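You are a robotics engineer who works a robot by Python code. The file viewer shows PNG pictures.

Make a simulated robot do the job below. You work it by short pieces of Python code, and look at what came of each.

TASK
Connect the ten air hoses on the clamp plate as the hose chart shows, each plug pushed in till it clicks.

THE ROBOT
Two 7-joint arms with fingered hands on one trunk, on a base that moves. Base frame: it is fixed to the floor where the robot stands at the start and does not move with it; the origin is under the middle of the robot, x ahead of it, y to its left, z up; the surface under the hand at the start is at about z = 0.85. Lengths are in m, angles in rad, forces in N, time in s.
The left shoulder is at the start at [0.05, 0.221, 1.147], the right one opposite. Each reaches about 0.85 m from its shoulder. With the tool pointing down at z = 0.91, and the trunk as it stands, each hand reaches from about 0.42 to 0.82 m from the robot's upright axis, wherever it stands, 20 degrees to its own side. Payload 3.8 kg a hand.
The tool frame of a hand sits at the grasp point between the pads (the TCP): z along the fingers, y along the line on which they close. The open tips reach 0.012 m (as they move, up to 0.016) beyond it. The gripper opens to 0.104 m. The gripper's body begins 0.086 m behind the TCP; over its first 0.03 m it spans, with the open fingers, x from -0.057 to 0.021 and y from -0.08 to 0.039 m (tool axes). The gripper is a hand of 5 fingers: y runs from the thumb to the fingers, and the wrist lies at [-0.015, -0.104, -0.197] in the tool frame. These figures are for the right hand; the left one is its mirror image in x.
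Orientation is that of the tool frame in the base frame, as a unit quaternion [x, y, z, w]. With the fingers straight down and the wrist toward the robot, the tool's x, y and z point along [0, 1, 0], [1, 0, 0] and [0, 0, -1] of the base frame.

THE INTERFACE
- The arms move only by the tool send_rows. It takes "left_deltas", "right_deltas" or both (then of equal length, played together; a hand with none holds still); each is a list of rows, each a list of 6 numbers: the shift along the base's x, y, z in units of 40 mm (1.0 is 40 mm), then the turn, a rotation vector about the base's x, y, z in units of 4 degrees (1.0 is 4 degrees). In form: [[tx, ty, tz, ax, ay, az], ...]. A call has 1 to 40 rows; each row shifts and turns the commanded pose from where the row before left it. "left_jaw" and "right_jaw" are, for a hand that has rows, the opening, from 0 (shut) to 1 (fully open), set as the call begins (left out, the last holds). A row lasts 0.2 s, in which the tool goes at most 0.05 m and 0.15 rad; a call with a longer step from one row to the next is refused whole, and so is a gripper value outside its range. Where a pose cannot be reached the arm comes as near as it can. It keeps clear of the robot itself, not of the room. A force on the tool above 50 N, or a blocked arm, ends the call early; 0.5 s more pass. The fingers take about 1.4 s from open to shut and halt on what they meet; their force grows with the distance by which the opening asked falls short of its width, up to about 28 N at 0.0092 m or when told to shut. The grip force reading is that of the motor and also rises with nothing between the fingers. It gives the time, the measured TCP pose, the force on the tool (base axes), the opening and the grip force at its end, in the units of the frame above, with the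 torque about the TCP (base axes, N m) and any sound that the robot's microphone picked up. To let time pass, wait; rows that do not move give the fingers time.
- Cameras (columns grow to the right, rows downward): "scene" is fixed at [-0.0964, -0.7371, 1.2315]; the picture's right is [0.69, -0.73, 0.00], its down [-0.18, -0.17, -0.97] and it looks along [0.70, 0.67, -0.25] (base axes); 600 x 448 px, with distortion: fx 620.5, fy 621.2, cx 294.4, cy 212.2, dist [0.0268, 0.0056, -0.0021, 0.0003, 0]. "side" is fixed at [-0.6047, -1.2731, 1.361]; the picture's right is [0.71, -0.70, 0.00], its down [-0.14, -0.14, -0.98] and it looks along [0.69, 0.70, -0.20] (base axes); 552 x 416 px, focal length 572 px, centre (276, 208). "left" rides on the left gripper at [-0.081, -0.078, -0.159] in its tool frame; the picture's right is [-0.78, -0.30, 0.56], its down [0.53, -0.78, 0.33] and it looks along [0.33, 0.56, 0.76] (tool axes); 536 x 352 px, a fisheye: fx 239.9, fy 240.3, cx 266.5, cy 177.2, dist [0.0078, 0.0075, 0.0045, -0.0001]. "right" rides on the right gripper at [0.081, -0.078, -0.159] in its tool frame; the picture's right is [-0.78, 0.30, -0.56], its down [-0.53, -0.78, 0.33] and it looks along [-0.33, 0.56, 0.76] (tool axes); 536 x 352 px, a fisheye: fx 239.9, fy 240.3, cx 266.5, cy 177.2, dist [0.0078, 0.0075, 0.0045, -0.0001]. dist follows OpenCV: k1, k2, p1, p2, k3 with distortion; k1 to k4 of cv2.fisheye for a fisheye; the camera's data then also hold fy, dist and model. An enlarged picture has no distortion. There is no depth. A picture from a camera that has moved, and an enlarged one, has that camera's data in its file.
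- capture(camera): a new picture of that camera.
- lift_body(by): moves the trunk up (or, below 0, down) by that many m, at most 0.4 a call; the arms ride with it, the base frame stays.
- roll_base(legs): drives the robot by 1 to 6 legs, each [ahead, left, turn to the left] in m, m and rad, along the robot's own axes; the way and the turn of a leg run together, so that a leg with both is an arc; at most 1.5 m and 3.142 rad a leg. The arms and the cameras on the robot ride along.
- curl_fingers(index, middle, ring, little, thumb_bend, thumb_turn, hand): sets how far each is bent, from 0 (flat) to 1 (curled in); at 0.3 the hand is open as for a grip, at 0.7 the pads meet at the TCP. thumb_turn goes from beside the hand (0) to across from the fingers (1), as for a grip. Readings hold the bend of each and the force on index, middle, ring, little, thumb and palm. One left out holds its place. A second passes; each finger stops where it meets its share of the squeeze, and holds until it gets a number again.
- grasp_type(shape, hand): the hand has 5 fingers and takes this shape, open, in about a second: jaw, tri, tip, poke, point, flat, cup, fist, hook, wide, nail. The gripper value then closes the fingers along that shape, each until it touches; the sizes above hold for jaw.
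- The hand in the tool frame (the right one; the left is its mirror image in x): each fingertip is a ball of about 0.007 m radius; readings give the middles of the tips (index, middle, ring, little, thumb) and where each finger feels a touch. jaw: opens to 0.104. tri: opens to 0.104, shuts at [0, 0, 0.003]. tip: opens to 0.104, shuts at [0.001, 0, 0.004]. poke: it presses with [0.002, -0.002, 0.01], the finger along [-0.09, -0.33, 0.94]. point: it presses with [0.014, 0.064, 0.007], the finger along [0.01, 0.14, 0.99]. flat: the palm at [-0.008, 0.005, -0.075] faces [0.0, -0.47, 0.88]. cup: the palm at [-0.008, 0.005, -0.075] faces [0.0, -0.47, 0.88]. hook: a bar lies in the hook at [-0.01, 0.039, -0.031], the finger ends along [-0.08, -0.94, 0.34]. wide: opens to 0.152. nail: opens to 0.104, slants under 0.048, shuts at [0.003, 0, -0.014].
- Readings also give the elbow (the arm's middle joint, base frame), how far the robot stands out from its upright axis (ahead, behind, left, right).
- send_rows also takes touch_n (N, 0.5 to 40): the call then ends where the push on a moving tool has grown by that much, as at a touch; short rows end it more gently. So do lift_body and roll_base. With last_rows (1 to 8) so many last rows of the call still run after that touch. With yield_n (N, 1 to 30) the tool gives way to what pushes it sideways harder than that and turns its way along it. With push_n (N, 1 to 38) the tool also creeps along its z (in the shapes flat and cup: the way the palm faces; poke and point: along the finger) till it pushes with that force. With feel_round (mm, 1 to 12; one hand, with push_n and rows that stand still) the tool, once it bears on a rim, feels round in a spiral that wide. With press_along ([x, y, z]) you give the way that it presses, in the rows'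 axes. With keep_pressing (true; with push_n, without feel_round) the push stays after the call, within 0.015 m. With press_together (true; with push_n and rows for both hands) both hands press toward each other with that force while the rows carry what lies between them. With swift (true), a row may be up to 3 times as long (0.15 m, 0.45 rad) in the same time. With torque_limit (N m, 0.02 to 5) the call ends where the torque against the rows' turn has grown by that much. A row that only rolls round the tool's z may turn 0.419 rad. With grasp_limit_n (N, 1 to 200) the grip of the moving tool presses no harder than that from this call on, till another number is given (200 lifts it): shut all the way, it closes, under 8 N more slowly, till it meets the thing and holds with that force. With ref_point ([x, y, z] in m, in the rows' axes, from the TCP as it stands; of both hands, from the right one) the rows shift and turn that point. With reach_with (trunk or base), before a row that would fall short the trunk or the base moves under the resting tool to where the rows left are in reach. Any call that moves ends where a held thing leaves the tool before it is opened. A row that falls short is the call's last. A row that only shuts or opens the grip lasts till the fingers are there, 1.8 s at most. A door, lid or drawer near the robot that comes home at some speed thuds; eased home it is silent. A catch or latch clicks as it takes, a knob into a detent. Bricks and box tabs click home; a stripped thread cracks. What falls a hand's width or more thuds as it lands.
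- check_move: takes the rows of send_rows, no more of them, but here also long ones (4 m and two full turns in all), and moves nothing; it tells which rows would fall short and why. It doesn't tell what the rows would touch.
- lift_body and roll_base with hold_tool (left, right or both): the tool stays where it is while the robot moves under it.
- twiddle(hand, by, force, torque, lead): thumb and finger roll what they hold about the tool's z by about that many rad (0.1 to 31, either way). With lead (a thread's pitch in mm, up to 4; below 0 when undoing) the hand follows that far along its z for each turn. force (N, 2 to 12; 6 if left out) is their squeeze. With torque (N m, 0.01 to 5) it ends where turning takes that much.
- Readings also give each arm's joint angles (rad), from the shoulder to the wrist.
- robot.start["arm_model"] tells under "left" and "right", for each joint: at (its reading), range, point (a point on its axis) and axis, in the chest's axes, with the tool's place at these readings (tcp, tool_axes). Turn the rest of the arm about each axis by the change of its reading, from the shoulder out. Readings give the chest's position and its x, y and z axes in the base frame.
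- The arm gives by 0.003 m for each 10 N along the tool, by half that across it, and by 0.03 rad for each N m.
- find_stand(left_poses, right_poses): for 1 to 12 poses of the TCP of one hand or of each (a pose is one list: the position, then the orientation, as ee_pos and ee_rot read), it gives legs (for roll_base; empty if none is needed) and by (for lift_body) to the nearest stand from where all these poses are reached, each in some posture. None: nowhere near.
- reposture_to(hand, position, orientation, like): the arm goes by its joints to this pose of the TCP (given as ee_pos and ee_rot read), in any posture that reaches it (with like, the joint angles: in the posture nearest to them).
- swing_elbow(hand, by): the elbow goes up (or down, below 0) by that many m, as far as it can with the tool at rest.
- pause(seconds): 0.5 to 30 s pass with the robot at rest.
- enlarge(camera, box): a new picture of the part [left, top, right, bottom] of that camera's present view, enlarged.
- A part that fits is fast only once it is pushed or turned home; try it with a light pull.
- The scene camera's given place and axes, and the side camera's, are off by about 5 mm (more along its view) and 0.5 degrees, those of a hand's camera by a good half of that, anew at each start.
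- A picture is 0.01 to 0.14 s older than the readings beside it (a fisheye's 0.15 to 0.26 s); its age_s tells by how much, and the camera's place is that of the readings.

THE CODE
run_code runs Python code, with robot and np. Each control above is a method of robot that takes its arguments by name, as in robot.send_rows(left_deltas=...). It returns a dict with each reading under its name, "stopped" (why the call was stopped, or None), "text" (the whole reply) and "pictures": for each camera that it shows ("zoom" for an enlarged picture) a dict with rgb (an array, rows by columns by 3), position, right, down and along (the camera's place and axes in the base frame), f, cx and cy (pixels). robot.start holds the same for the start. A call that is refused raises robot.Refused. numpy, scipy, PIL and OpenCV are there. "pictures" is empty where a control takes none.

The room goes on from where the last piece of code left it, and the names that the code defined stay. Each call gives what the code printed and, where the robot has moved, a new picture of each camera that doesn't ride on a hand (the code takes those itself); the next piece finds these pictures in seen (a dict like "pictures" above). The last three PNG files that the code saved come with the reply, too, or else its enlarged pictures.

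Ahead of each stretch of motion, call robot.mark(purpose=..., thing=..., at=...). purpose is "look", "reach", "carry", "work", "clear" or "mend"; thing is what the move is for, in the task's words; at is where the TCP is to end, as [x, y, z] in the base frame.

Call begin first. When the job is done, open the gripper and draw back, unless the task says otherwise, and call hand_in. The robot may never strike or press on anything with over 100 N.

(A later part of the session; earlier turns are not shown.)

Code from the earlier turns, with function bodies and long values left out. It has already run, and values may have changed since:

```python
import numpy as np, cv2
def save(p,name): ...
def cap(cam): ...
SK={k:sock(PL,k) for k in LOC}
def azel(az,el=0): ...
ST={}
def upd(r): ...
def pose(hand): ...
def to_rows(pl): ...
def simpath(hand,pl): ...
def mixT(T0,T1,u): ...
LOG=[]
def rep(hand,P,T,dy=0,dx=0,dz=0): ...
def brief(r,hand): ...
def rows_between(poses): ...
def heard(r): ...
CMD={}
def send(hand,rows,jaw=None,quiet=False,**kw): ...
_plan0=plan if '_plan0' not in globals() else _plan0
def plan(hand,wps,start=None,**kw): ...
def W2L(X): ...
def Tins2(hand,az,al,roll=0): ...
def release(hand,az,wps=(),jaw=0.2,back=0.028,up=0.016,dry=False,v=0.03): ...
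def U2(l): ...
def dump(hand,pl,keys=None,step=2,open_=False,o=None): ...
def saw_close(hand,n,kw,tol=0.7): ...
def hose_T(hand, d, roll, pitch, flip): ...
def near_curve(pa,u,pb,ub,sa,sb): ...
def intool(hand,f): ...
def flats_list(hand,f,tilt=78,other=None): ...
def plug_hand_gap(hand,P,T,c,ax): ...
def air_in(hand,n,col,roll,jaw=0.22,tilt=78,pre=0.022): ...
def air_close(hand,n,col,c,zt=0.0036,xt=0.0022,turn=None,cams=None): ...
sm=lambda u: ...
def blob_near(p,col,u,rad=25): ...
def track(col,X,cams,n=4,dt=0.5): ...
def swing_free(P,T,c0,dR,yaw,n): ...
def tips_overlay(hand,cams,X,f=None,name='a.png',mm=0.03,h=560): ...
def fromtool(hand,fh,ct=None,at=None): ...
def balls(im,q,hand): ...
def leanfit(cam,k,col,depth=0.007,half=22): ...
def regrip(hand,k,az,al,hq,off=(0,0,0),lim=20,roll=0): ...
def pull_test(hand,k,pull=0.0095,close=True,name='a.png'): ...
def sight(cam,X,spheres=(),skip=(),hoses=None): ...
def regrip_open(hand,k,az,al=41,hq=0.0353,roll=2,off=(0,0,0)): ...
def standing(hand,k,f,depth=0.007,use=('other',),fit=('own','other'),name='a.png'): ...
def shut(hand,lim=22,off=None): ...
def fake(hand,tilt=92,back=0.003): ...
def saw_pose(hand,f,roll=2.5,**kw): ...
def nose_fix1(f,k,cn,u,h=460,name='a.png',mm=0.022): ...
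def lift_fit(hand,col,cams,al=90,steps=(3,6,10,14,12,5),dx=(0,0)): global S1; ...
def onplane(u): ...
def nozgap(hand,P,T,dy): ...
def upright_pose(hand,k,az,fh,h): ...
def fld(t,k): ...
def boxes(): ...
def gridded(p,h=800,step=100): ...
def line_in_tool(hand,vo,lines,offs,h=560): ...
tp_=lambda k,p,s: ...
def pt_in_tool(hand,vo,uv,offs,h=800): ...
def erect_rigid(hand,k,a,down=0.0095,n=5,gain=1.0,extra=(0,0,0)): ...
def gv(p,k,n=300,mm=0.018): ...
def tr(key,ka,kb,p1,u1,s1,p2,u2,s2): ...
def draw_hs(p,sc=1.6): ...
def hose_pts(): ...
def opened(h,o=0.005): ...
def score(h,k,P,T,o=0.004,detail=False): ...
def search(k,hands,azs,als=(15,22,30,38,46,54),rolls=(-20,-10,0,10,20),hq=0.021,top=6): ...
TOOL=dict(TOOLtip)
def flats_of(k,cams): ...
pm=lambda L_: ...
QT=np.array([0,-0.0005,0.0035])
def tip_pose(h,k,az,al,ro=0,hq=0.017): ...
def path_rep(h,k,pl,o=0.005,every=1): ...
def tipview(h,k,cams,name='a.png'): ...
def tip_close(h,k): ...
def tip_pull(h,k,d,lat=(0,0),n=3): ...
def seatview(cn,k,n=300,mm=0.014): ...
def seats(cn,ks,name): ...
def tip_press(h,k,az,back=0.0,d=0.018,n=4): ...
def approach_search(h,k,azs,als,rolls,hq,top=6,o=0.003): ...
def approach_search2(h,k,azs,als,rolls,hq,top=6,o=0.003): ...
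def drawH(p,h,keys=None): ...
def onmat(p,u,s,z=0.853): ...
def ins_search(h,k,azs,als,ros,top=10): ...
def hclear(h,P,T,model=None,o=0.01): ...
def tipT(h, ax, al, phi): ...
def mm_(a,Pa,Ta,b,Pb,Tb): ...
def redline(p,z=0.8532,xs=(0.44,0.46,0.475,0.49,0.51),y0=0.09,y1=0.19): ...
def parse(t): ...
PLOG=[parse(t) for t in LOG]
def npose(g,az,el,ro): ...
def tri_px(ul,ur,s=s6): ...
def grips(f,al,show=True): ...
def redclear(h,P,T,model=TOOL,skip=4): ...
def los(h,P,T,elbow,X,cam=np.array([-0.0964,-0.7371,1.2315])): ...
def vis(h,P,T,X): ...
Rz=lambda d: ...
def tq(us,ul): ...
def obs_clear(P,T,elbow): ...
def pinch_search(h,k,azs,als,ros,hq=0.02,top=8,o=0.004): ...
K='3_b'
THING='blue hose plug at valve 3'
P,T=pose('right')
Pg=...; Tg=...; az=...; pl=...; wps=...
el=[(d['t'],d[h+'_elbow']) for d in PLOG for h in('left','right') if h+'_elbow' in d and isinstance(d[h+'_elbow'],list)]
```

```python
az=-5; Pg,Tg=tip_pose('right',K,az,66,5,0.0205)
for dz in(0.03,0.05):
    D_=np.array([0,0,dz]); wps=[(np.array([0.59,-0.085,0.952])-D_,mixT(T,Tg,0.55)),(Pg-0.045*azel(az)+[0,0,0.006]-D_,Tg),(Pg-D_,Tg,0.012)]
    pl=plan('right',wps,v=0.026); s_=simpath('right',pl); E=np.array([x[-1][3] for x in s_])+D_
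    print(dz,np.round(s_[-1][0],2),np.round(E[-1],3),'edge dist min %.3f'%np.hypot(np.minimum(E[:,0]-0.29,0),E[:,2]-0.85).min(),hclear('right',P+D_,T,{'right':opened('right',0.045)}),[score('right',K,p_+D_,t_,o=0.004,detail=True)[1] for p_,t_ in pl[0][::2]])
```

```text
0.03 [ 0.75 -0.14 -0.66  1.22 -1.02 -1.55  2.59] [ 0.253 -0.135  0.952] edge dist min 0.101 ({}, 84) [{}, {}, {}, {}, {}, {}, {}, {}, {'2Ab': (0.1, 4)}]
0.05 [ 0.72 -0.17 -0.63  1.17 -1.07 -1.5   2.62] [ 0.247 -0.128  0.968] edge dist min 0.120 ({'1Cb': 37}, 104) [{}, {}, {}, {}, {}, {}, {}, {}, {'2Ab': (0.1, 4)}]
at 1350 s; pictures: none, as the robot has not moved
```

```python
robot.mark(purpose='reach',thing=THING,at=list(map(float,Pg)))
r=upd(robot.lift_body(by=0.03)); LOG.append(r['text']); r=upd(robot.grasp_type(shape='tip',hand='right')); LOG.append(r['text']); CMD['left']=pose('left'); CMD['right']=pose('right'); brief(r,'right')
P,T=pose('right')
wps=[(np.array([0.585,-0.088,0.953]),mixT(T,Tg,0.55)),(Pg-0.04*azel(az)+[0,0,0.005],Tg),(Pg-0.022*azel(az)+[0,0,0.002],Tg,0.012)]
pl=plan('right',wps,v=0.024); s_=simpath('right',pl); print(len(pl[0]),np.round(s_[-1][0],2),np.round(s_[-1][-1][3],3),[int(1000*score('right',K,p_,t_,o=0.045*max(0,1-i/7)+0.004)[0]) for i,(p_,t_) in enumerate(pl[0])])
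r=send('right',to_rows(pl),jaw=0.19,grasp_limit_n=200); print(r['stopped'],ST['right_elbow'],ST['right_joint angles'])
cap('side'); cap('right'); cap('left'); Lp=cap('left'); Rp=cap('right'); S1=cap('scene')
tipview('right',K,['left','scene'])
```

```text
t=1351.7 ee_pos=[0.5243, -0.1229, 0.9656] wrist_force=[-0.2, 0.5, 0.1] finger forces=[0.1, 0.0, 0.0, 0.1, 0.1, 0.1] tips [[-0.4, 56.0, 3.2], [-9.0, -4.0, -46.8], [1.5, -57.9, 1.6]] ['stops so far: 1, the hardest at 55 N']
14 [ 0.54 -0.37 -0.36  1.26 -1.39 -1.34  2.49] [ 0.198 -0.079  0.946] [83, 82, 80, 78, 76, 73, 71, 64, 53, 42, 29, 18, 14, 14]
t=1355.2 ee_pos=[0.6673, -0.0567, 0.9365] wrist_force=[-0.3, -0.5, 0.3] finger forces=[0.0, 0.0, 0.0, 0.0, 0.1, 0.1] tips [[-0.1, 15.1, 3.5], [-9.0, -4.0, -46.8], [0.0, -17.7, 2.9]] ['stops so far: 1, the hardest at 55 N']
None [0.2514, -0.1562, 0.956] [0.752, -0.063, -0.791, 1.265, -0.892, -1.644, 2.625]
plug - pinch middle (tool mm): own camera [ 8.8  2.3 20.1] map [ 8.2  1.6 18.7] height 23.0
at 1355 s; pictures: scene, side, a.png
```

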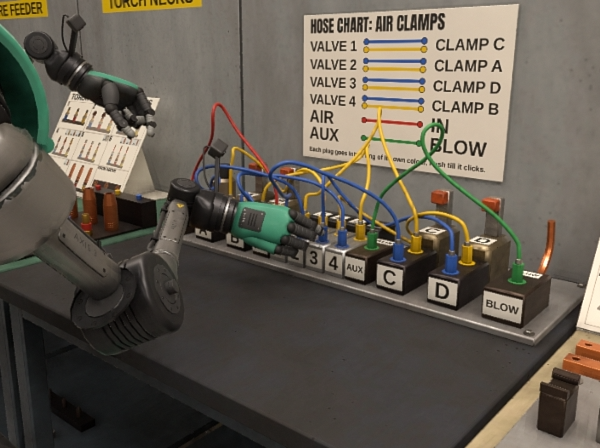

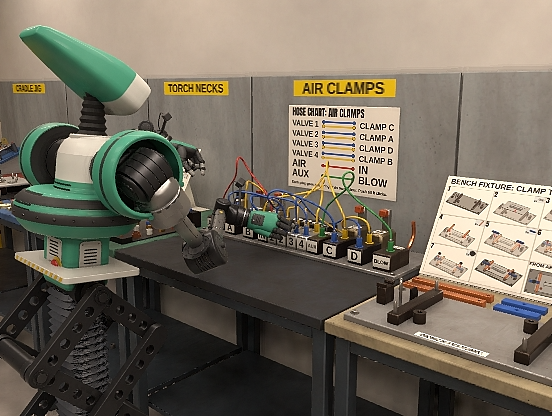

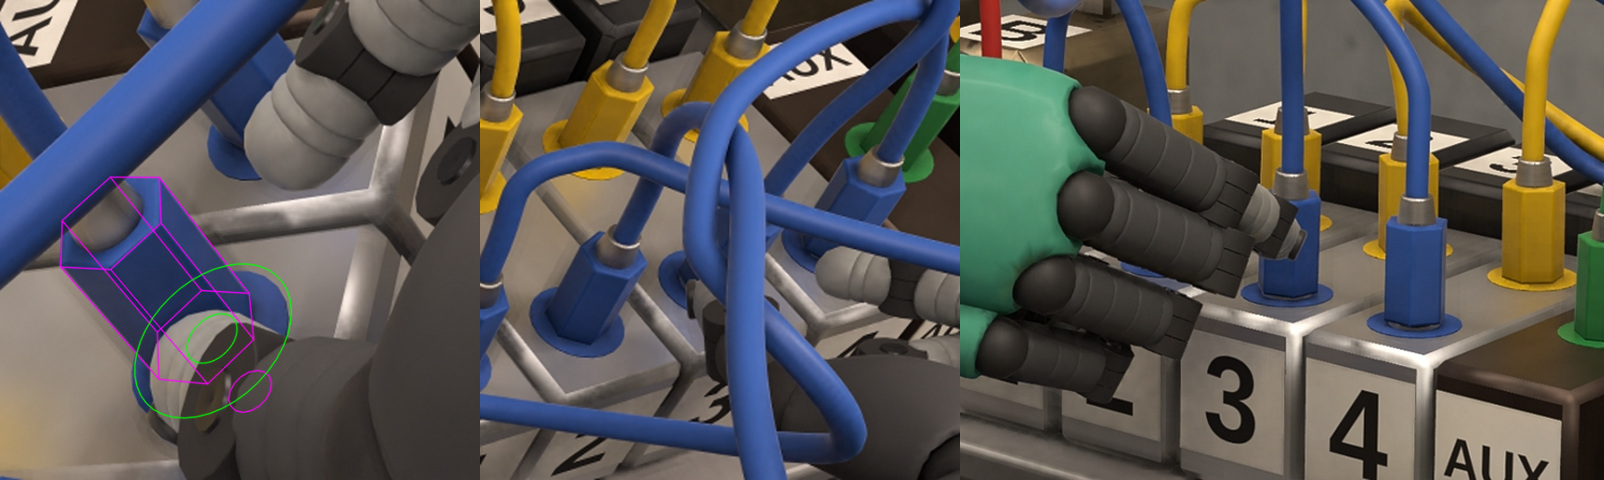

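```python
P,T=pose('right'); d=T@np.array([0.0084,0.0017,0.0192]); d[2]=-0.002
r=send('right',to_rows(plan('right',[(P+d,T)],v=0.008))); print(r['stopped'],ST['right_elbow'])
cap('side'); cap('right'); cap('left'); Lp=cap('left'); Rp=cap('right'); S1=cap('scene')
tipview('right',K,['left','scene'])
```

```text
t=1356.4 ee_pos=[0.6858, -0.0633, 0.9334] wrist_force=[0.2, 0.6, 0.7] finger forces=[0.0, 0.1, 0.0, 0.1, 0.3, 0.1] tips [[-0.1, 15.1, 3.5], [-9.0, -4.0, -46.8], [0.0, -17.7, 2.9]] ['stops so far: 1, the hardest at 55 N']
None [0.2735, -0.1649, 0.9751]
plug - pinch middle (tool mm): own camera [ 1.6 -3.1  2.9] map [ 0.8 -3.2  1.2] height 19.9
at 1356 s; pictures: scene, side, a.png
```

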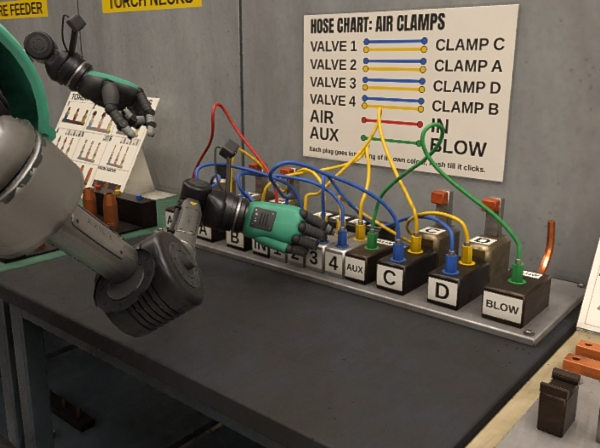

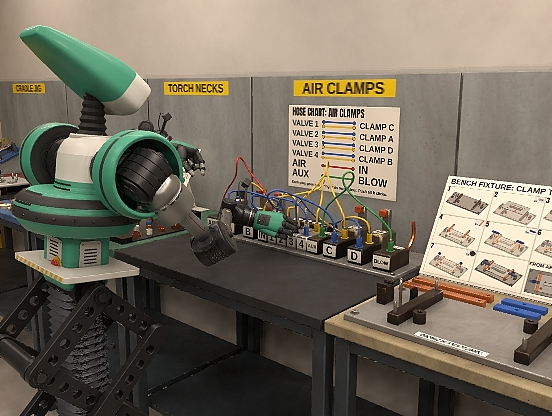

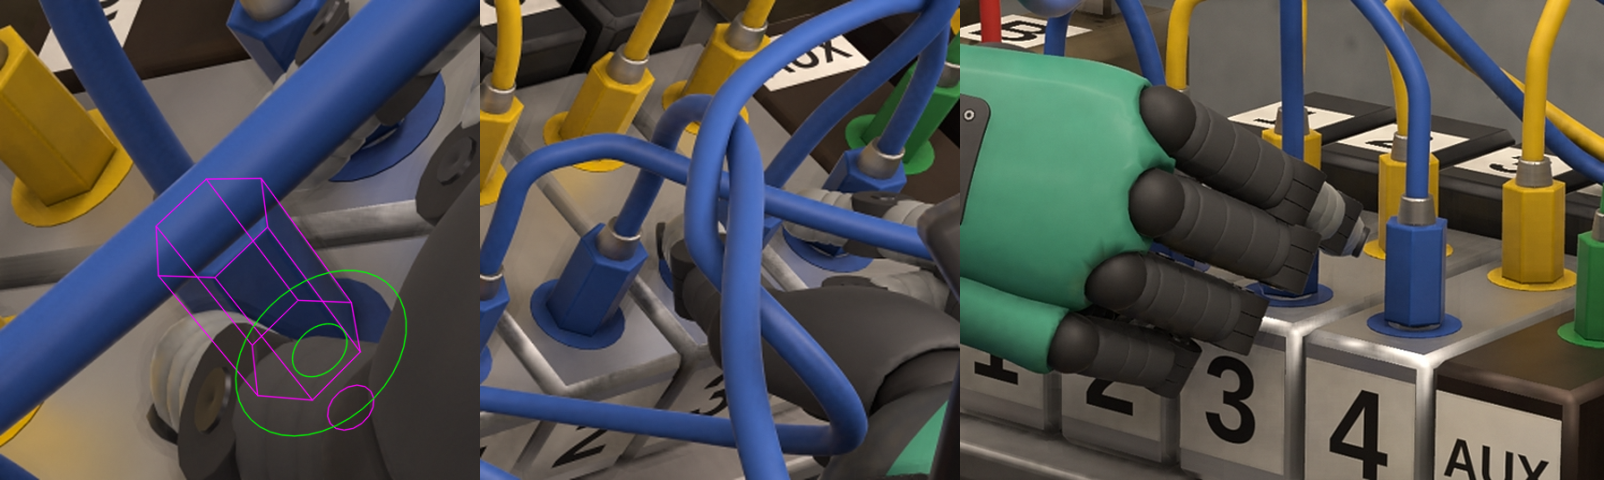

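```python
P,T=pose('right'); d=T@np.array([0.0008,-0.0033,0.0016]); d[2]=0.0003; print(np.round(d,4))
r=send('right',[[*map(float,d/0.04),0,0,0]])
print('map',np.round(1000*(pose('right')[1].T@(SK[K]+[0,0,0.02]-pose('right')[0])-QT),1))
r=tip_close('right',K); print(ST['right_ft_torque'])
```

```text
[0.0021 0.0031 0.0003]
t=1356.9 ee_pos=[0.6902, -0.0604, 0.9331] wrist_force=[0.2, 0.3, 0.0] finger forces=[0.0, 0.1, 0.0, 0.1, 0.0, 0.0] tips [[-0.1, 15.1, 3.5], [-9.0, -4.0, -46.8], [0.0, -17.7, 2.9]] ['stops so far: 1, the hardest at 55 N']
map [-1.1 -0.8 -2.8]
t=1358.5 ee_pos=[0.6884, -0.0595, 0.9323] wrist_force=[0.4, 0.8, -0.3] finger forces=[26.7, 0.1, 0.0, 0.0, 27.1, 0.0] tips [[0.6, 11.6, 3.8], [-8.3, -3.4, -55.2], [0.5, -11.2, 2.9]] ['stops so far: 1, the hardest at 55 N']
[[0.0007, 0.0073, 0.0038], None, None, None, [-0.0006, -0.0068, 0.0027]] [-0.17, 0.1, 0.02]
[0.02, 0.0, -0.07]
at 1358 s; pictures: scene, side
```

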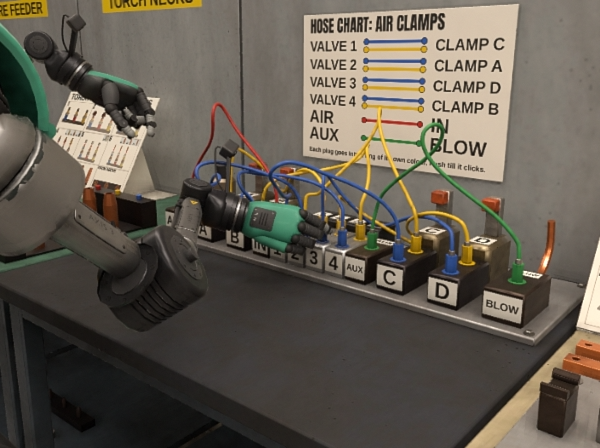

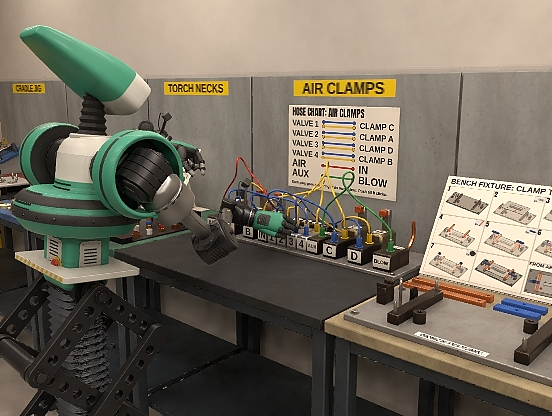

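```python
z0=pose('right')[0][2]
r=send('right',[[0,0,-0.014/4/0.04,0,0,0]]*4); print('sank %.1f'%(1000*(z0-pose('right')[0][2])),heard(r),r.get('right_touch'),ST['right_ft_torque'],ST['right_elbow'])
cap('side'); cap('right'); cap('left'); Rp=cap('right'); Lp=cap('left')
save(np.hstack([seatview('scene',K,400),seatview('side',K,400),seatview('right',K,400),seatview('left',K,400)]),'a.png')
```

```text
t=1359.6 ee_pos=[0.6885, -0.0594, 0.9282] wrist_force=[1.4, -1.7, 15.0] finger forces=[28.4, 0.0, 0.0, 0.1, 27.4, 0.0] tips [[1.9, 11.3, 3.7], [-8.0, -3.0, -58.0], [2.3, -10.7, 2.4]] ['stops so far: 1, the hardest at 55 N']
sank 4.1 [] [[0.0016, 0.0078, 0.0043], None, None, None, [0.0021, -0.007, 0.0032]] [-0.06, -0.01, -0.02] [0.2764, -0.1612, 0.9792]
at 1360 s; pictures: scene, side, a.png
```

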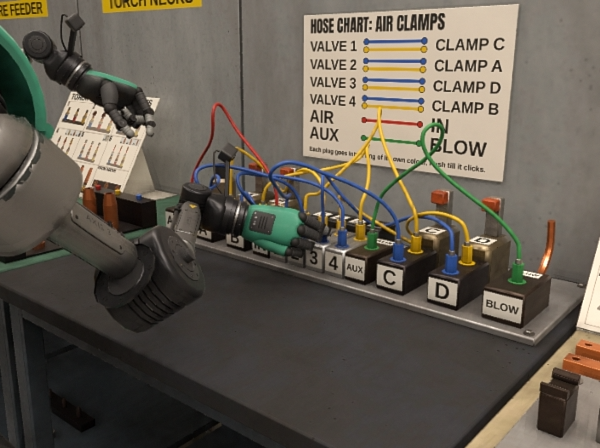

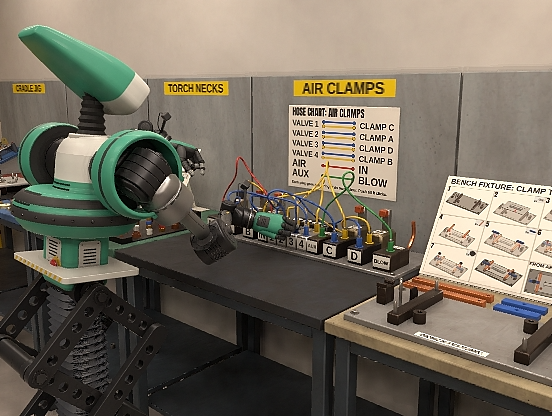

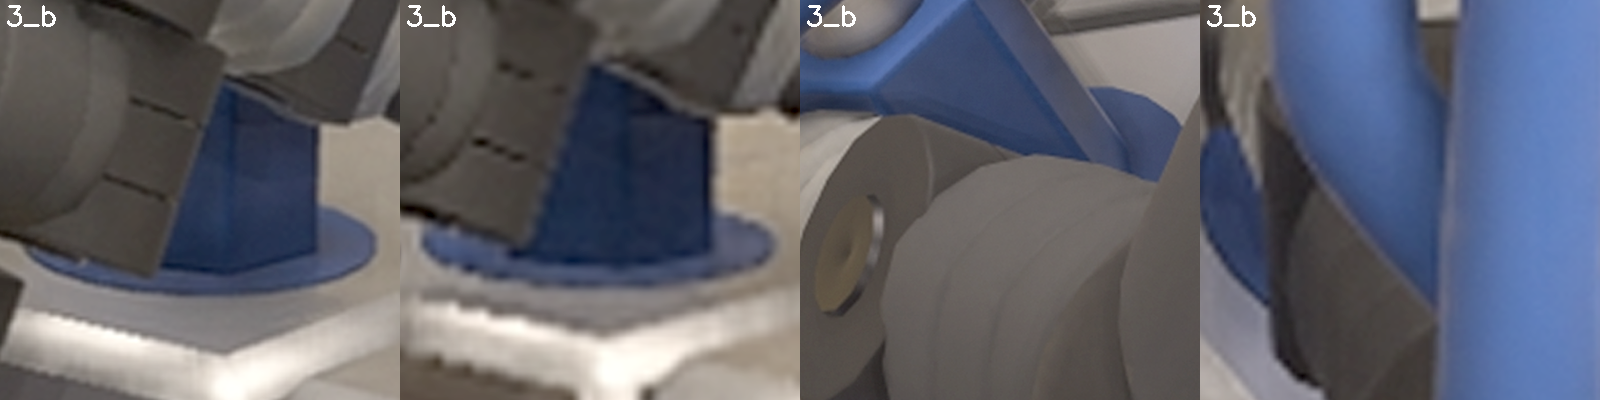

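```python
P,T=pose('right'); Pg,Tg=tip_pose('right','4_b',30,55,8,0.0205)
wps=[(Pg-0.035*azel(30)+[0,0,0.008],mixT(T,Tg,0.9)),(Pg-0.015*azel(30)+[0,0,0.003],Tg),(Pg,Tg,0.01)]
pl=release('right',-5,wps=wps,back=0.034,up=0.01,dry=True,v=0.022)
s_=simpath('right',pl); print(len(pl[0]),np.round(s_[-1][0],2),np.round(s_[-1][-1][3],2))
for p_,t_ in pl[0]:
    k_='3_b' if p_[1]>-0.075 else '4_b'; W=p_+opened('right',0.006)[0]@t_.T; r_=TOOL['right'][1]
    own=[int(1000*(np.hypot(np.maximum(np.linalg.norm(W[:,:2]-SK[q][:2],axis=1)-0.0075,0),np.maximum(W[:,2]-0.943,0))-r_).min()) for q in('3_b','4_b')]
    print(np.round(p_,3),score('right',k_,p_,t_,o=0.006,detail=True),own)
```

```text
11 [ 0.77  0.46 -0.85  1.65 -0.28 -1.19  2.24] [ 0.24 -0.31  0.98]
[ 0.683 -0.059  0.928] (np.float64(4.5), {}) [5, 6]
[ 0.669 -0.058  0.932] (np.float64(10.4), {}) [11, 17]
[ 0.658 -0.063  0.936] (np.float64(15.6), {}) [18, 22]
[ 0.656 -0.074  0.938] (np.float64(18.4), {}) [18, 18]
[ 0.657 -0.088  0.939] (np.float64(20.7), {}) [20, 14]
[ 0.658 -0.101  0.94 ] (np.float64(22.6), {}) [27, 16]
[ 0.661 -0.112  0.941] (np.float64(22.8), {}) [33, 19]
[ 0.67  -0.113  0.939] (np.float64(17.8), {}) [30, 15]
[ 0.682 -0.108  0.936] (np.float64(13.1), {}) [20, 7]
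[ 0.688 -0.104  0.935] (np.float64(8.5), {}) [14, 4]
[ 0.69  -0.103  0.934] (np.float64(7.2), {}) [12, 4]
at 1360 s; pictures: none, as the robot has not moved
```

```python
Pc,Tc=CMD['right']; P0=P+[0,0,0.001]
pl=_plan0('right',[(P0-0.034*azel(-5)+[0,0,0.008],T)]+wps,v=0.022,start=(P0,T))
robot.mark(purpose='clear',thing=THING,at=list(map(float,pl[0][2][0])))
rows=rows_between([(Pc,Tc),(P0,T),(P0,T)])+to_rows(pl)
K='4_b'; THING='blue hose plug at valve 4'
robot.mark(purpose='reach',thing=THING,at=list(map(float,Pg)))
r=send('right',rows,jaw=0.21,grasp_limit_n=200); print(r['stopped'],heard(r),ST['right_elbow'])
cap('side'); cap('right'); cap('left'); Lp=cap('left'); Rp=cap('right'); S1=cap('scene')
tipview('right',K,['left','scene']); save(np.hstack([seatview('right','3_b',400),seatview('left','3_b',400)]),'b.png')
```

```text
t=1362.6 ee_pos=[0.6899, -0.1039, 0.9361] wrist_force=[0.4, -0.5, -0.3] finger forces=[0.1, 0.0, 0.0, 0.0, 0.0, 0.0] tips [[0.2, 17.7, 3.7], [-9.1, -4.1, -47.8], [1.7, -19.4, 2.2]] ['stops so far: 1, the hardest at 55 N']
None [] [0.2462, -0.307, 0.9746]
plug - pinch middle (tool mm): own camera [ 1.1 -0.4  3.2] map [-0.4 -0.4  1.2] height 23.1
at 1363 s; pictures: scene, side, a.png, b.png
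```

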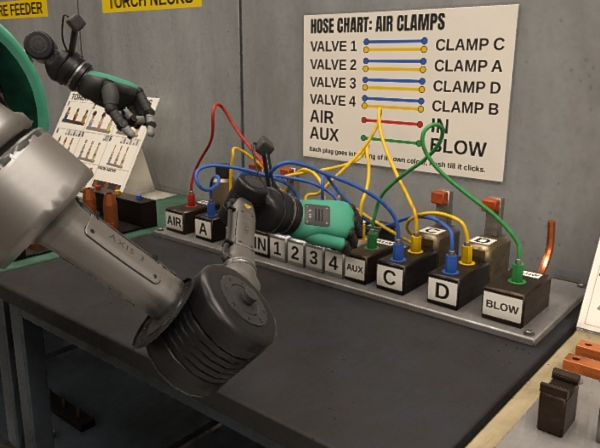

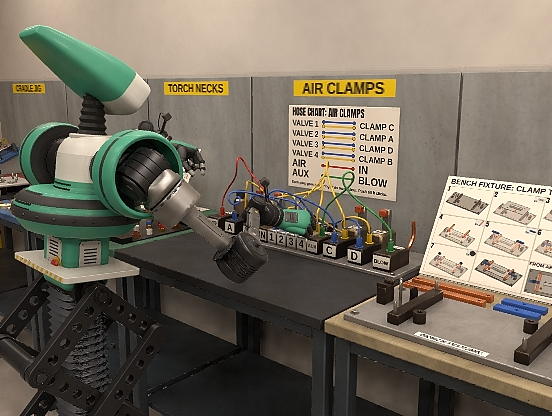

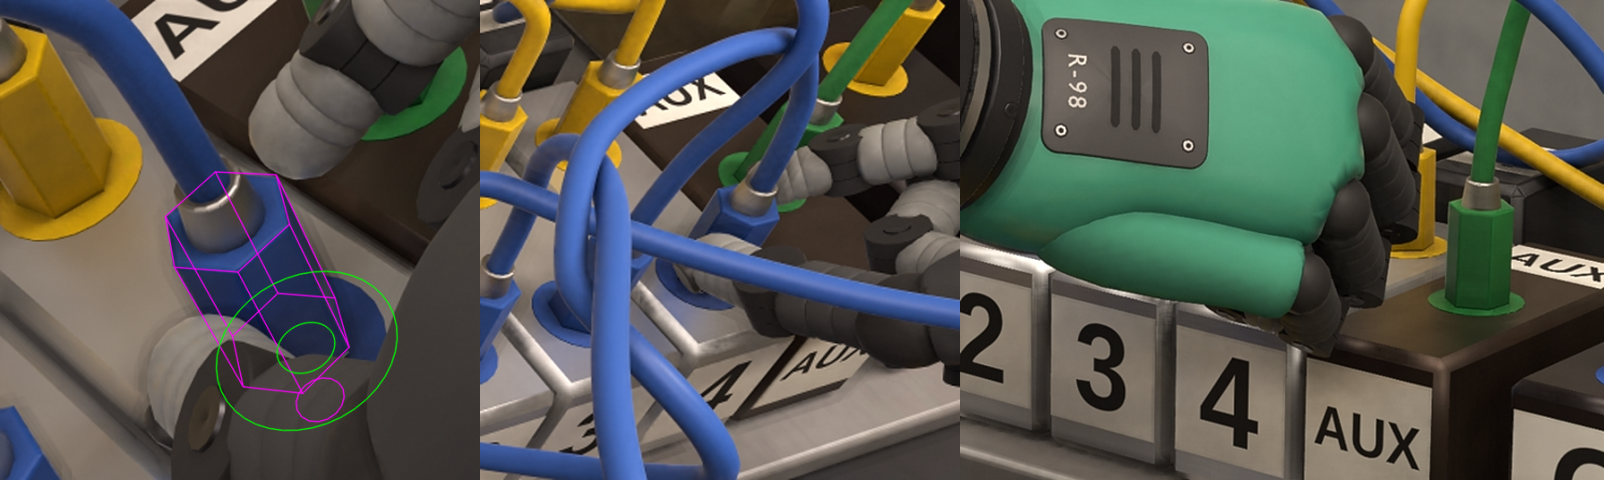

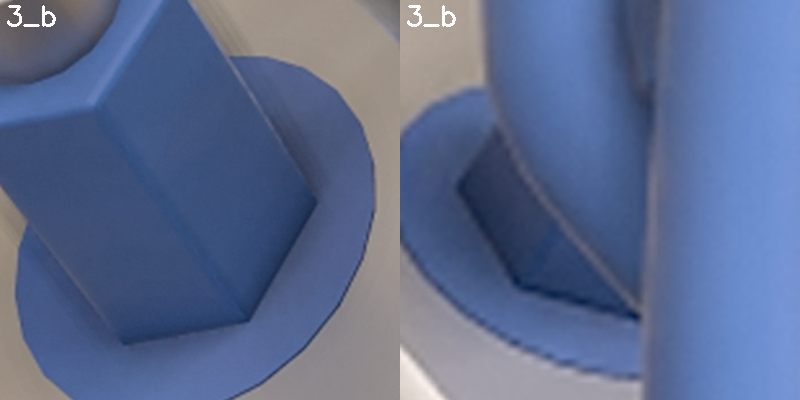

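```python
P,T=pose('right'); d=T@np.array([0.0003,-0.0006,0.002]); d[2]=-0.0025
r=send('right',[[*map(float,d/0.04),0,0,0]])
m=1000*(pose('right')[1].T@(SK[K]+[0,0,0.02]-pose('right')[0])-QT); print('map',np.round(m,1))
assert abs(m[1])<2.5 and abs(m[0]*0.57+m[2]*0.82)<3
r=tip_close('right',K); print(ST['right_ft_torque'])
if ST['right_finger forces'][4]>20 and np.linalg.norm(ST['right_wrist_force'][:2])<4:
    z0=pose('right')[0][2]
    r=send('right',[[0,0,-0.015/4/0.04,0,0,0]]*4); print('sank %.1f'%(1000*(z0-pose('right')[0][2])),heard(r),r.get('right_touch'),ST['right_ft_torque'])
cap('side'); cap('right'); cap('left'); Rp=cap('right'); Lp=cap('left')
save(np.hstack([seatview('scene',K,400),seatview('side',K,400),seatview('right',K,400),seatview('left',K,400)]),'a.png')
```

```text
t=1363.5 ee_pos=[0.6919, -0.1027, 0.9335] wrist_force=[-0.9, -0.3, -0.5] finger forces=[0.1, 0.1, 0.0, 0.0, 0.0, 0.0] tips [[0.2, 17.7, 3.7], [-9.1, -4.1, -47.8], [1.7, -19.4, 2.2]] ['stops so far: 1, the hardest at 55 N']
map [-0.6 -0.7 -1.4]
t=1365.0 ee_pos=[0.6921, -0.1029, 0.9331] wrist_force=[-0.3, 0.7, 0.1] finger forces=[25.8, 0.0, 0.1, 0.1, 26.1, 0.1] tips [[1.2, 11.6, 4.5], [-8.6, -2.8, -53.8], [0.2, -11.9, 2.5]] ['stops so far: 1, the hardest at 55 N']
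[[0.0012, 0.0067, 0.0043], None, None, None, [0.0002, -0.0081, 0.0022]] [0.04, -0.08, -0.02]
[0.02, 0.01, -0.02]
t=1366.1 ee_pos=[0.6911, -0.1019, 0.929] wrist_force=[-0.4, -1.0, 15.0] finger forces=[29.1, 0.0, 0.0, 0.1, 27.8, 0.0] tips [[1.2, 11.6, 4.5], [-9.5, -1.9, -58.6], [1.6, -12.0, 1.8]] ['stops so far: 1, the hardest at 55 N']
sank 4.1 [] [[0.002, 0.0077, 0.0036], None, None, None, [0.0009, -0.0063, 0.003]] [0.03, -0.05, 0.05]
at 1366 s; pictures: scene, side, a.png
```

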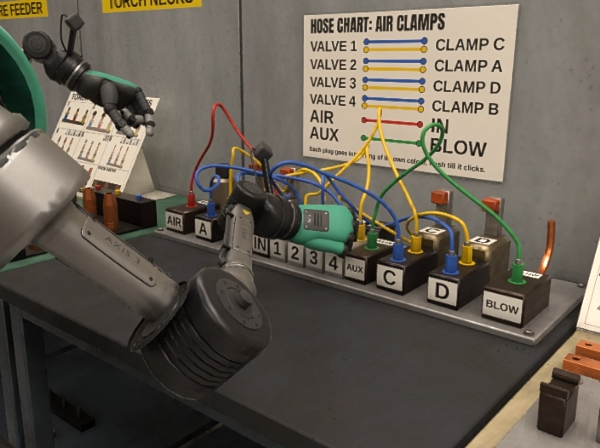

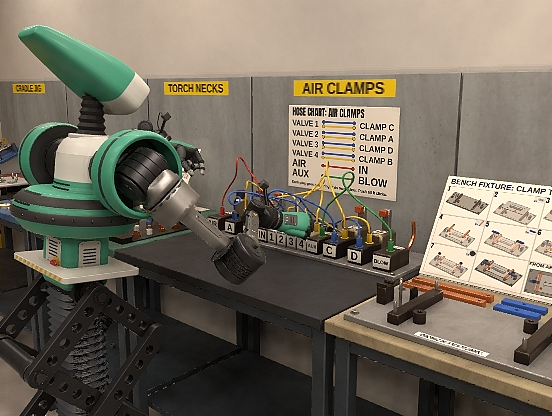

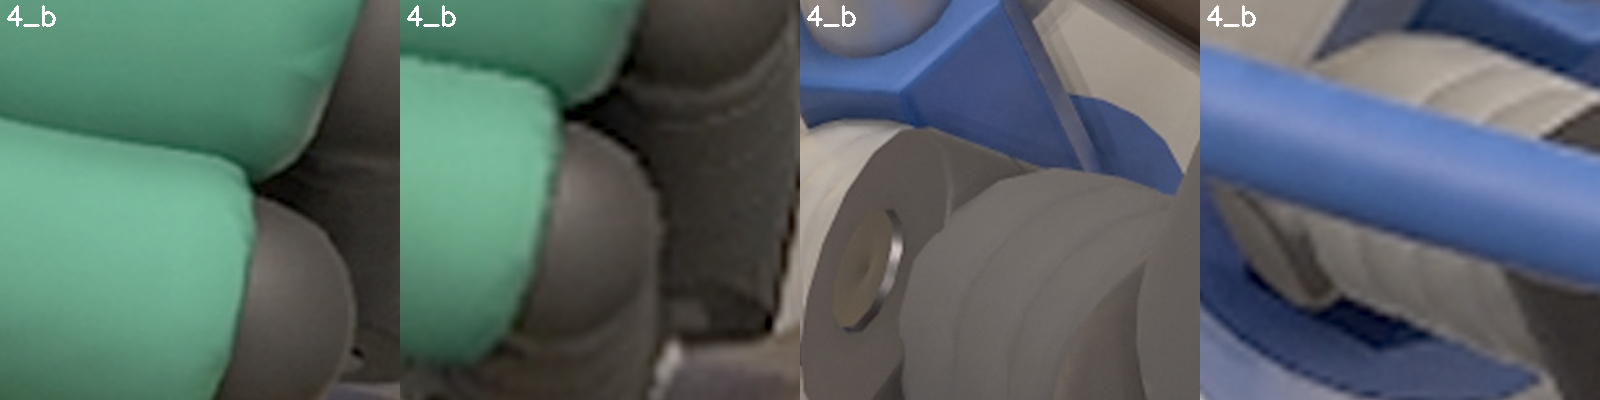

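```python
pinch_search('right','D_y',[-30,-22,-14,28,34,40,46,52,88,98,106],[15,25,35,45,55,65,75],[-20,-10,0,10,20],top=22,hq=0.021)
print(boxes() if len(boxes())<20 else len(boxes()))
```

```text
right D_y (106, 15, 20) margin 0.53 (np.float64(5.3), {'g': (0.6, 13)})
right D_y (98, 15, 20) margin 0.83 (np.float64(4.9), {'g': (0.7, 18)})
right D_y (34, 25, 20) margin 0.86 (np.float64(2.2), {'1Cb': (0.1, 2), '3Db': (0.4, 2)})
right D_y (34, 15, 20) margin 0.73 (np.float64(5.0), {'1Cb': (0.3, 9), '3Db': (0.5, 5)})
right D_y (34, 15, -10) margin 0.55 (np.float64(3.8), {'g': (0.7, 27)})
right D_y (28, 45, -20) margin 0.95 (np.float64(4.2), {'g': (0.8, 11)})
right D_y (40, 15, 20) margin 0.81 (np.float64(7.4), {'1Cb': (0.1, 1), '3Db': (0.7, 5), 'g': (0.1, 1)})
right D_y (34, 35, -10) margin 0.92 (np.float64(7.5), {'g': (0.8, 20)})
right D_y (34, 35, 20) margin 0.99 (np.float64(1.0), {'3Db': (0.4, 1)})
right D_y (34, 25, -10) margin 0.78 (np.float64(5.7), {'g': (0.8, 24)})
right D_y (98, 25, 20) margin 0.58 (np.float64(4.9), {'g': (0.8, 14)})
right D_y (28, 25, -20) margin 0.62 (np.float64(7.6), {'g': (0.8, 20)})
right D_y (98, 15, 10) margin 0.6 (np.float64(1.7), {'g': (0.5, 15)})
right D_y (88, 15, 10) margin 0.82 (np.float64(1.6), {'g': (0.5, 14)})
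right D_y (88, 15, 20) margin 0.99 (np.float64(3.9), {'g': (0.8, 22)})
right D_y (28, 25, -10) margin 0.76 (np.float64(8.7), {'g': (0.9, 28)})
right D_y (28, 35, -20) margin 0.83 (np.float64(7.6), {'g': (0.9, 16)})
right D_y (88, 25, 10) margin 0.15 (np.float64(1.7), {'g': (0.6, 12)})
right D_y (28, 15, -10) margin 0.52 (np.float64(6.7), {'g': (0.9, 36)})
right D_y (40, 15, -10) margin 0.55 (np.float64(1.2), {'g': (0.6, 18)})
right D_y (34, 45, -20) margin 1.01 (np.float64(7.7), {'g': (1.1, 16)})
right D_y (88, 25, 20) margin 0.47 (np.float64(4.9), {'g': (1.1, 20)})
21
at 1366 s; pictures: none, as the robot has not moved
```

```python
approach_search2('right','D_y',[28,34,40],[25,35,45],[-20,-10,20],0.021,top=8,o=0.004)
approach_search2('right','D_y',[90,98,106],[15,25],[10,20],0.021,top=4,o=0.004)
for b in boxes(): 
    if b[2]<-0.2: print(np.round(b,3))
print(np.round(W2L(np.array([SK['D_y']])),3))
```

```text
D_y right [1.631, 28.0, 25.0, -10.0, 0.02, -0.008, 0.008, -0.015, 0.015, 0.865, 0.017] margin 0.76 (np.float64(8.7), {'g': (0.9, 28)})
D_y right [1.673, 34.0, 25.0, -10.0, 0.02, 0.0, 0.006, 0.015, 0.0, 0.814, 0.018] margin 0.81 (np.float64(5.7), {'g': (0.8, 24)})
D_y right [1.823, 28.0, 25.0, -20.0, 0.02, 0.0, 0.006, 0.0, 0.02, 0.841, 0.013] margin 0.62 (np.float64(7.6), {'g': (0.8, 20)})
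D_y right [1.878, 34.0, 35.0, -10.0, 0.02, -0.008, 0.008, -0.015, 0.015, 0.781, 0.019] margin 0.92 (np.float64(7.5), {'g': (0.8, 20)})
D_y right [1.949, 28.0, 35.0, -10.0, 0.028, -0.01, 0.01, -0.015, 0.015, 1.18, 0.016] margin 0.86 (np.float64(6.4), {'3Db': (0.5, 1), 'g': (0.7, 21)})
D_y right [1.972, 28.0, 35.0, -20.0, 0.02, 0.0, 0.006, 0.0, 0.02, 0.913, 0.013] margin 0.83 (np.float64(7.6), {'g': (0.9, 16)})
D_y right [2.06, 40.0, 25.0, -10.0, 0.028, 0.0, 0.008, -0.015, 0.015, 1.068, 0.011] margin 0.82 (np.float64(2.9), {'g': (1.1, 21)})
D_y right [2.133, 28.0, 45.0, -20.0, 0.02, -0.008, 0.008, -0.015, 0.015, 0.753, 0.018] margin 0.95 (np.float64(4.2), {'g': (0.8, 11)})
D_y right [0.812, 90.0, 15.0, 10.0, 0.028, -0.01, 0.01, 0.015, 0.0, 0.462, 0.02] margin 0.09 (np.float64(1.6), {'g': (0.5, 13)})
D_y right [0.916, 106.0, 15.0, 20.0, 0.02, 0.008, 0.008, 0.015, 0.0, 0.585, 0.02] margin 0.53 (np.float64(5.3), {'g': (0.6, 13)})
D_y right [0.918, 98.0, 15.0, 10.0, 0.02, 0.008, 0.008, 0.015, 0.0, 0.506, 0.02] margin 0.28 (np.float64(1.7), {'g': (0.5, 15)})
D_y right [0.942, 90.0, 25.0, 10.0, 0.028, -0.01, 0.01, 0.015, 0.0, 0.521, 0.02] margin 0.26 (np.float64(1.6), {'g': (0.5, 13)})
[-0.045  0.2   -0.41   0.41   0.863]
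[-0.5   0.3  -0.5   0.5   0.85]
[ 0.235  0.5   -1.     1.     2.   ]
[-0.022  0.077 -0.289 -0.235  0.912]
[ 0.083  0.16  -0.285 -0.239  0.935]
[ 0.115  0.155 -0.274 -0.25   1.008]
[-0.02   0.075 -0.381 -0.323  0.912]
[ 0.125  0.16  -0.356 -0.348  0.978]
[[ 0.055 -0.262  0.912]]
at 1366 s; pictures: none, as the robot has not moved
```

```python
rg=np.random.default_rng(1)
def path_cost(ps,o=0.005,n=5):
    c=0;hm=1;mx=0
    X_,r_=opened('right',o)
    for (p0,t0),(p1,t1) in zip(ps[:-1],ps[1:]):
        for u in np.linspace(0,1,n+1)[1:]:
            p_=p0+(p1-p0)*u; t_=mixT(t0,t1,u); h_,f_=score('right','D_y',p_,t_,o=o); hm=min(hm,h_); c+=f_; mx=max(mx,f_)
            W=p_+X_@t_.T; own=(np.hypot(np.maximum(np.linalg.norm(W[:,:2]-SK['D_y'][:2],axis=1)-0.0075,0),np.maximum(W[:,2]-0.943,0))-r_).min(); hm=min(hm,own+0.002)
    return c/(n*(len(ps)-1))+0.5*mx+400*max(0,0.004-hm),hm,mx
best=[]
for az,al,ro in((28,45,-20),(30,38,-16),(34,45,-20),(32,52,-20),(34,35,-10)):
    G=tip_pose('right','D_y',az,al,ro,0.021)
    def mk(x):
        T1=Tins2('right',az+x[3],al+x[4],ro+x[5]); T2_=Tins2('right',az+x[9],al+x[10],ro+x[11])
        return [(np.array([0.62,-0.33,0.955]),Tins2('right',30,55,-10)),(G[0]+x[6:9],T2_),(G[0]+x[:3],T1),G]
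    x=np.array([-0.02,-0.014,0.006,0,0,0,-0.06,-0.04,0.015,0,0,0.]); sg=np.array([.004,.004,.003,3,3,3,.008,.006,.005,5,5,5]); c0=path_cost(mk(x))
    for it in range(130):
        y=x+sg*rg.normal(size=12)*(rg.random(12)<0.4)
        if np.linalg.norm(y[:2])<0.015: continue
        c=path_cost(mk(y)); 
        if c[0]+0.002*np.abs(y[[3,4,5,9,10,11]]).sum()<c0[0]+0.002*np.abs(x[[3,4,5,9,10,11]]).sum(): x,c0=y,c
    best.append((c0,az,al,ro,x,mk(x))); print(az,al,ro,np.round(c0,4),np.round(x,3).tolist())
```

```text
28 45 -20 [0.7667 0.0042 0.8372] [-0.012, -0.011, 0.02, -8.022, -20.542, 14.781, -0.061, -0.051, 0.016, -19.81, 1.853, 6.171]
30 38 -16 [0.8439 0.004  0.9469] [-0.023, -0.02, 0.018, -12.017, -3.578, 5.769, -0.083, -0.049, 0.025, 0.921, 6.663, -5.437]
34 45 -20 [0.8354 0.0048 1.0614] [-0.016, -0.016, 0.028, -1.888, -14.408, 20.135, -0.095, -0.026, 0.053, -17.352, 0.987, -10.787]
32 52 -20 [1.052  0.0037 1.19  ] [-0.021, -0.021, 0.013, -20.742, -7.004, -3.318, -0.079, -0.059, 0.024, 3.626, -2.103, 5.638]
34 35 -10 [1.2106 0.0042 1.1672] [-0.017, -0.02, 0.01, -5.954, 2.108, -2.752, -0.052, -0.04, 0.018, 0.272, -29.666, -1.499]
at 1366 s; pictures: none, as the robot has not moved
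```

```python
P,T=pose('right'); az,al,ro=32,40,-17; Pg,Tg=tip_pose('right','D_y',az,al,ro,0.021); P0=P+[0,0,0.001]
Tl=Tins2('right',32,68,0)
wps=[(P0-0.034*azel(30)+[0,0,0.008],T),(np.array([0.61,-0.16,0.935]),Tl),(np.array([0.61,-0.26,0.935]),Tl),(np.array([0.635,-0.335,0.95]),Tins2('right',30,55,-12)),(Pg+[-0.072,-0.048,0.022],Tins2('right',az-3,al+6,ro-2)),(Pg+[-0.022,-0.019,0.017],Tins2('right',az-9,al-3,ro+5),0.016),(Pg+[-0.006,-0.005,0.005],Tg,0.01)]
pl=_plan0('right',wps,v=0.028,start=(P0,T)); s_=simpath('right',pl); print(len(pl[0]),'err %.4f'%max(x[1] for x in s_),'q4max %.2f'%max(x[0][3] for x in s_),np.round(s_[-1][0],2))
for i,((p_,t_),x) in enumerate(zip(pl[0],s_)): print(np.round(p_,3),score('right','4_b' if i<3 else 'D_y',p_,t_,o=0.005,detail=True),np.round(x[-1][3],2))
```

```text
20 err 0.0001 q4max 2.02 [ 1.15  0.69 -0.8   1.08  0.8  -1.04  1.58]
[ 0.685 -0.106  0.932] (np.float64(8.7), {}) [ 0.24 -0.31  0.97]
[ 0.668 -0.116  0.935] (np.float64(15.6), {}) [ 0.22 -0.32  0.97]
[ 0.645 -0.132  0.937] (np.float64(23.4), {}) [ 0.2  -0.35  0.97]
[ 0.625 -0.15   0.936] (np.float64(38.1), {}) [ 0.17 -0.38  0.97]
[ 0.613 -0.172  0.935] (np.float64(47.4), {}) [ 0.15 -0.4   0.98]
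[ 0.61  -0.199  0.935] (np.float64(50.9), {}) [ 0.14 -0.41  1.  ]
[ 0.61  -0.227  0.935] (np.float64(50.9), {}) [ 0.13 -0.43  1.01]
[ 0.612 -0.254  0.936] (np.float64(52.5), {}) [ 0.12 -0.44  1.03]
[ 0.617 -0.281  0.939] (np.float64(49.7), {}) [ 0.12 -0.45  1.05]
[ 0.626 -0.307  0.944] (np.float64(45.6), {}) [ 0.13 -0.46  1.07]
[ 0.639 -0.328  0.949] (np.float64(40.1), {}) [ 0.14 -0.46  1.08]
[ 0.66  -0.341  0.954] (np.float64(31.7), {}) [ 0.17 -0.45  1.08]
[ 0.683 -0.343  0.956] (np.float64(27.0), {}) [ 0.2  -0.43  1.07]
[ 0.7   -0.339  0.956] (np.float64(13.4), {}) [ 0.22 -0.42  1.07]
[ 0.713 -0.331  0.954] (np.float64(3.6), {'g': (0.1, 0)}) [ 0.24 -0.4   1.07]
[ 0.727 -0.323  0.953] (np.float64(5.6), {'g': (1.4, 10)}) [ 0.26 -0.39  1.07]
[ 0.737 -0.316  0.95 ] (np.float64(9.9), {'g': (0.6, 7)}) [ 0.27 -0.38  1.08]
[ 0.744 -0.31   0.945] (np.float64(12.0), {'g': (1.0, 15)}) [ 0.27 -0.37  1.08]
[ 0.749 -0.306  0.941] (np.float64(12.2), {'g': (1.1, 18)}) [ 0.28 -0.37  1.08]
[ 0.751 -0.304  0.94 ] (np.float64(11.4), {'g': (1.1, 19)}) [ 0.28 -0.36  1.08]
at 1366 s; pictures: none, as the robot has not moved
```

```python
Pc,Tc=CMD['right']; K='D_y'; THING='yellow hose plug at clamp D'
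robot.mark(purpose='reach',thing=THING,at=list(map(float,Pg)))
r=send('right',rows_between([(Pc,Tc),(P0,T),(P0,T)])+to_rows(pl),jaw=0.21,grasp_limit_n=200); print(r['stopped'],heard(r),ST['right_ft_torque'])
cap('side'); cap('right'); cap('left'); Lp=cap('left'); Rp=cap('right'); S1=cap('scene')
tipview('right',K,['left','scene']); seats('scene',['3_b','4_b','4_y','AUX_g','2_b','BLOW_g'],'b.png')
```

```text
t=1371.0 ee_pos=[0.7516, -0.3037, 0.9408] wrist_force=[-0.7, -0.4, 0.3] finger forces=[0.0, 0.0, 0.0, 0.0, 0.0, 0.1] tips [[0.2, 17.1, 4.9], [-8.4, -4.1, -47.0], [1.2, -20.0, 3.4]] ['stops so far: 1, the hardest at 55 N']
None [] [0.0, 0.02, -0.07]
plug - pinch middle (tool mm): own camera [ 5.4 -0.5  5.1] map [4.2 0.  3.9] height 26.6
at 1371 s; pictures: scene, side, a.png, b.png
```

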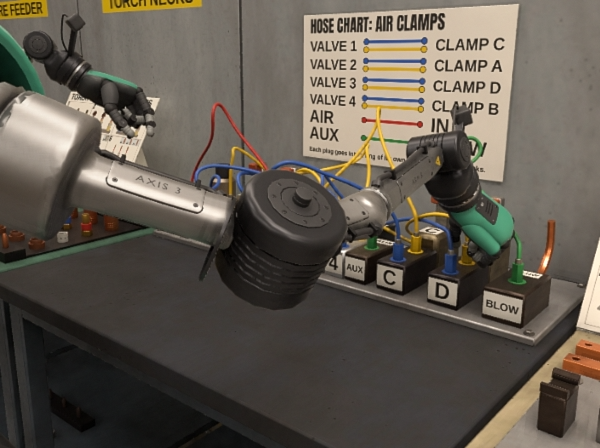

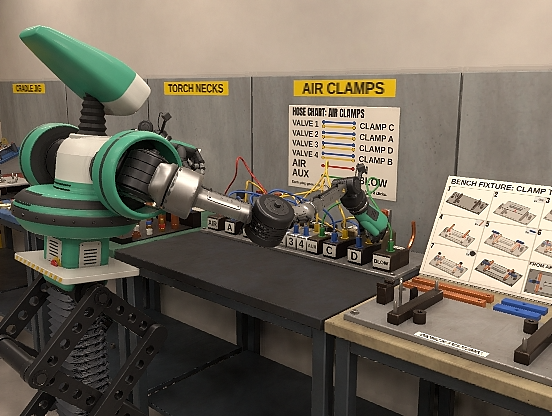

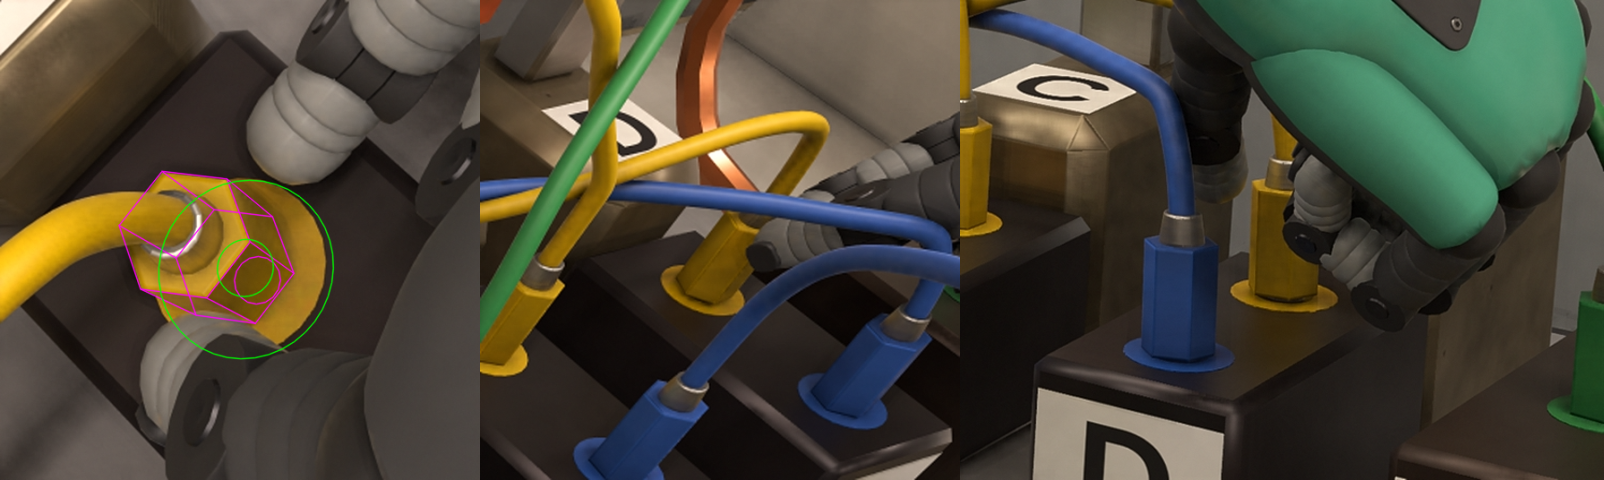

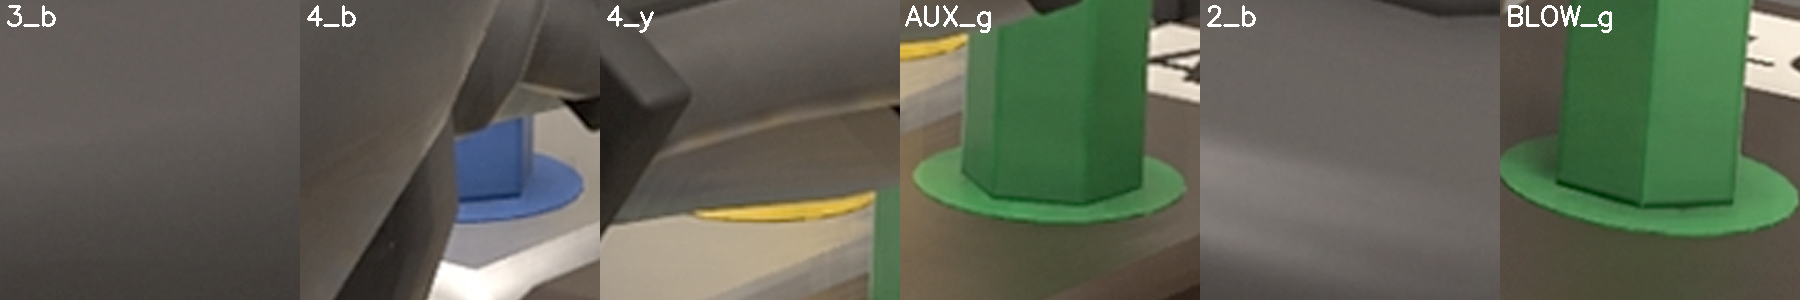

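```python
P,T=pose('right'); d=T@np.array([0.0047,-0.0006,0.0044]); d[2]=-0.0055; print(np.round(d,4),score('right',K,P+d,T,o=0.004,detail=True),score('right',K,P+d-[0,0,0.004],T,o=0.0,detail=True))
r=send('right',rows_between([(P,T),(P+0.6*d,T),(P+d,T)]))
cap('side'); cap('right'); cap('left'); Lp=cap('left'); Rp=cap('right'); S1=cap('scene')
tipview('right',K,['left','scene'])
```

```text
[ 0.0051  0.004  -0.0055] (np.float64(8.7), {'g': (0.9, 20)}) (np.float64(5.9), {'g': (0.8, 17)})
t=1372.0 ee_pos=[0.7555, -0.2988, 0.9336] wrist_force=[-1.0, -0.3, 1.7] finger forces=[0.0, 0.0, 0.0, 0.1, 0.0, 0.0] tips [[0.4, 17.8, 4.0], [-8.4, -4.1, -47.0], [-0.2, -19.1, 2.9]] ['stops so far: 1, the hardest at 55 N']
plug - pinch middle (tool mm): own camera [ 1.8 -0.7  2. ] map [0.7 1.2 0.3] height 19.3
at 1372 s; pictures: scene, side, a.png
```

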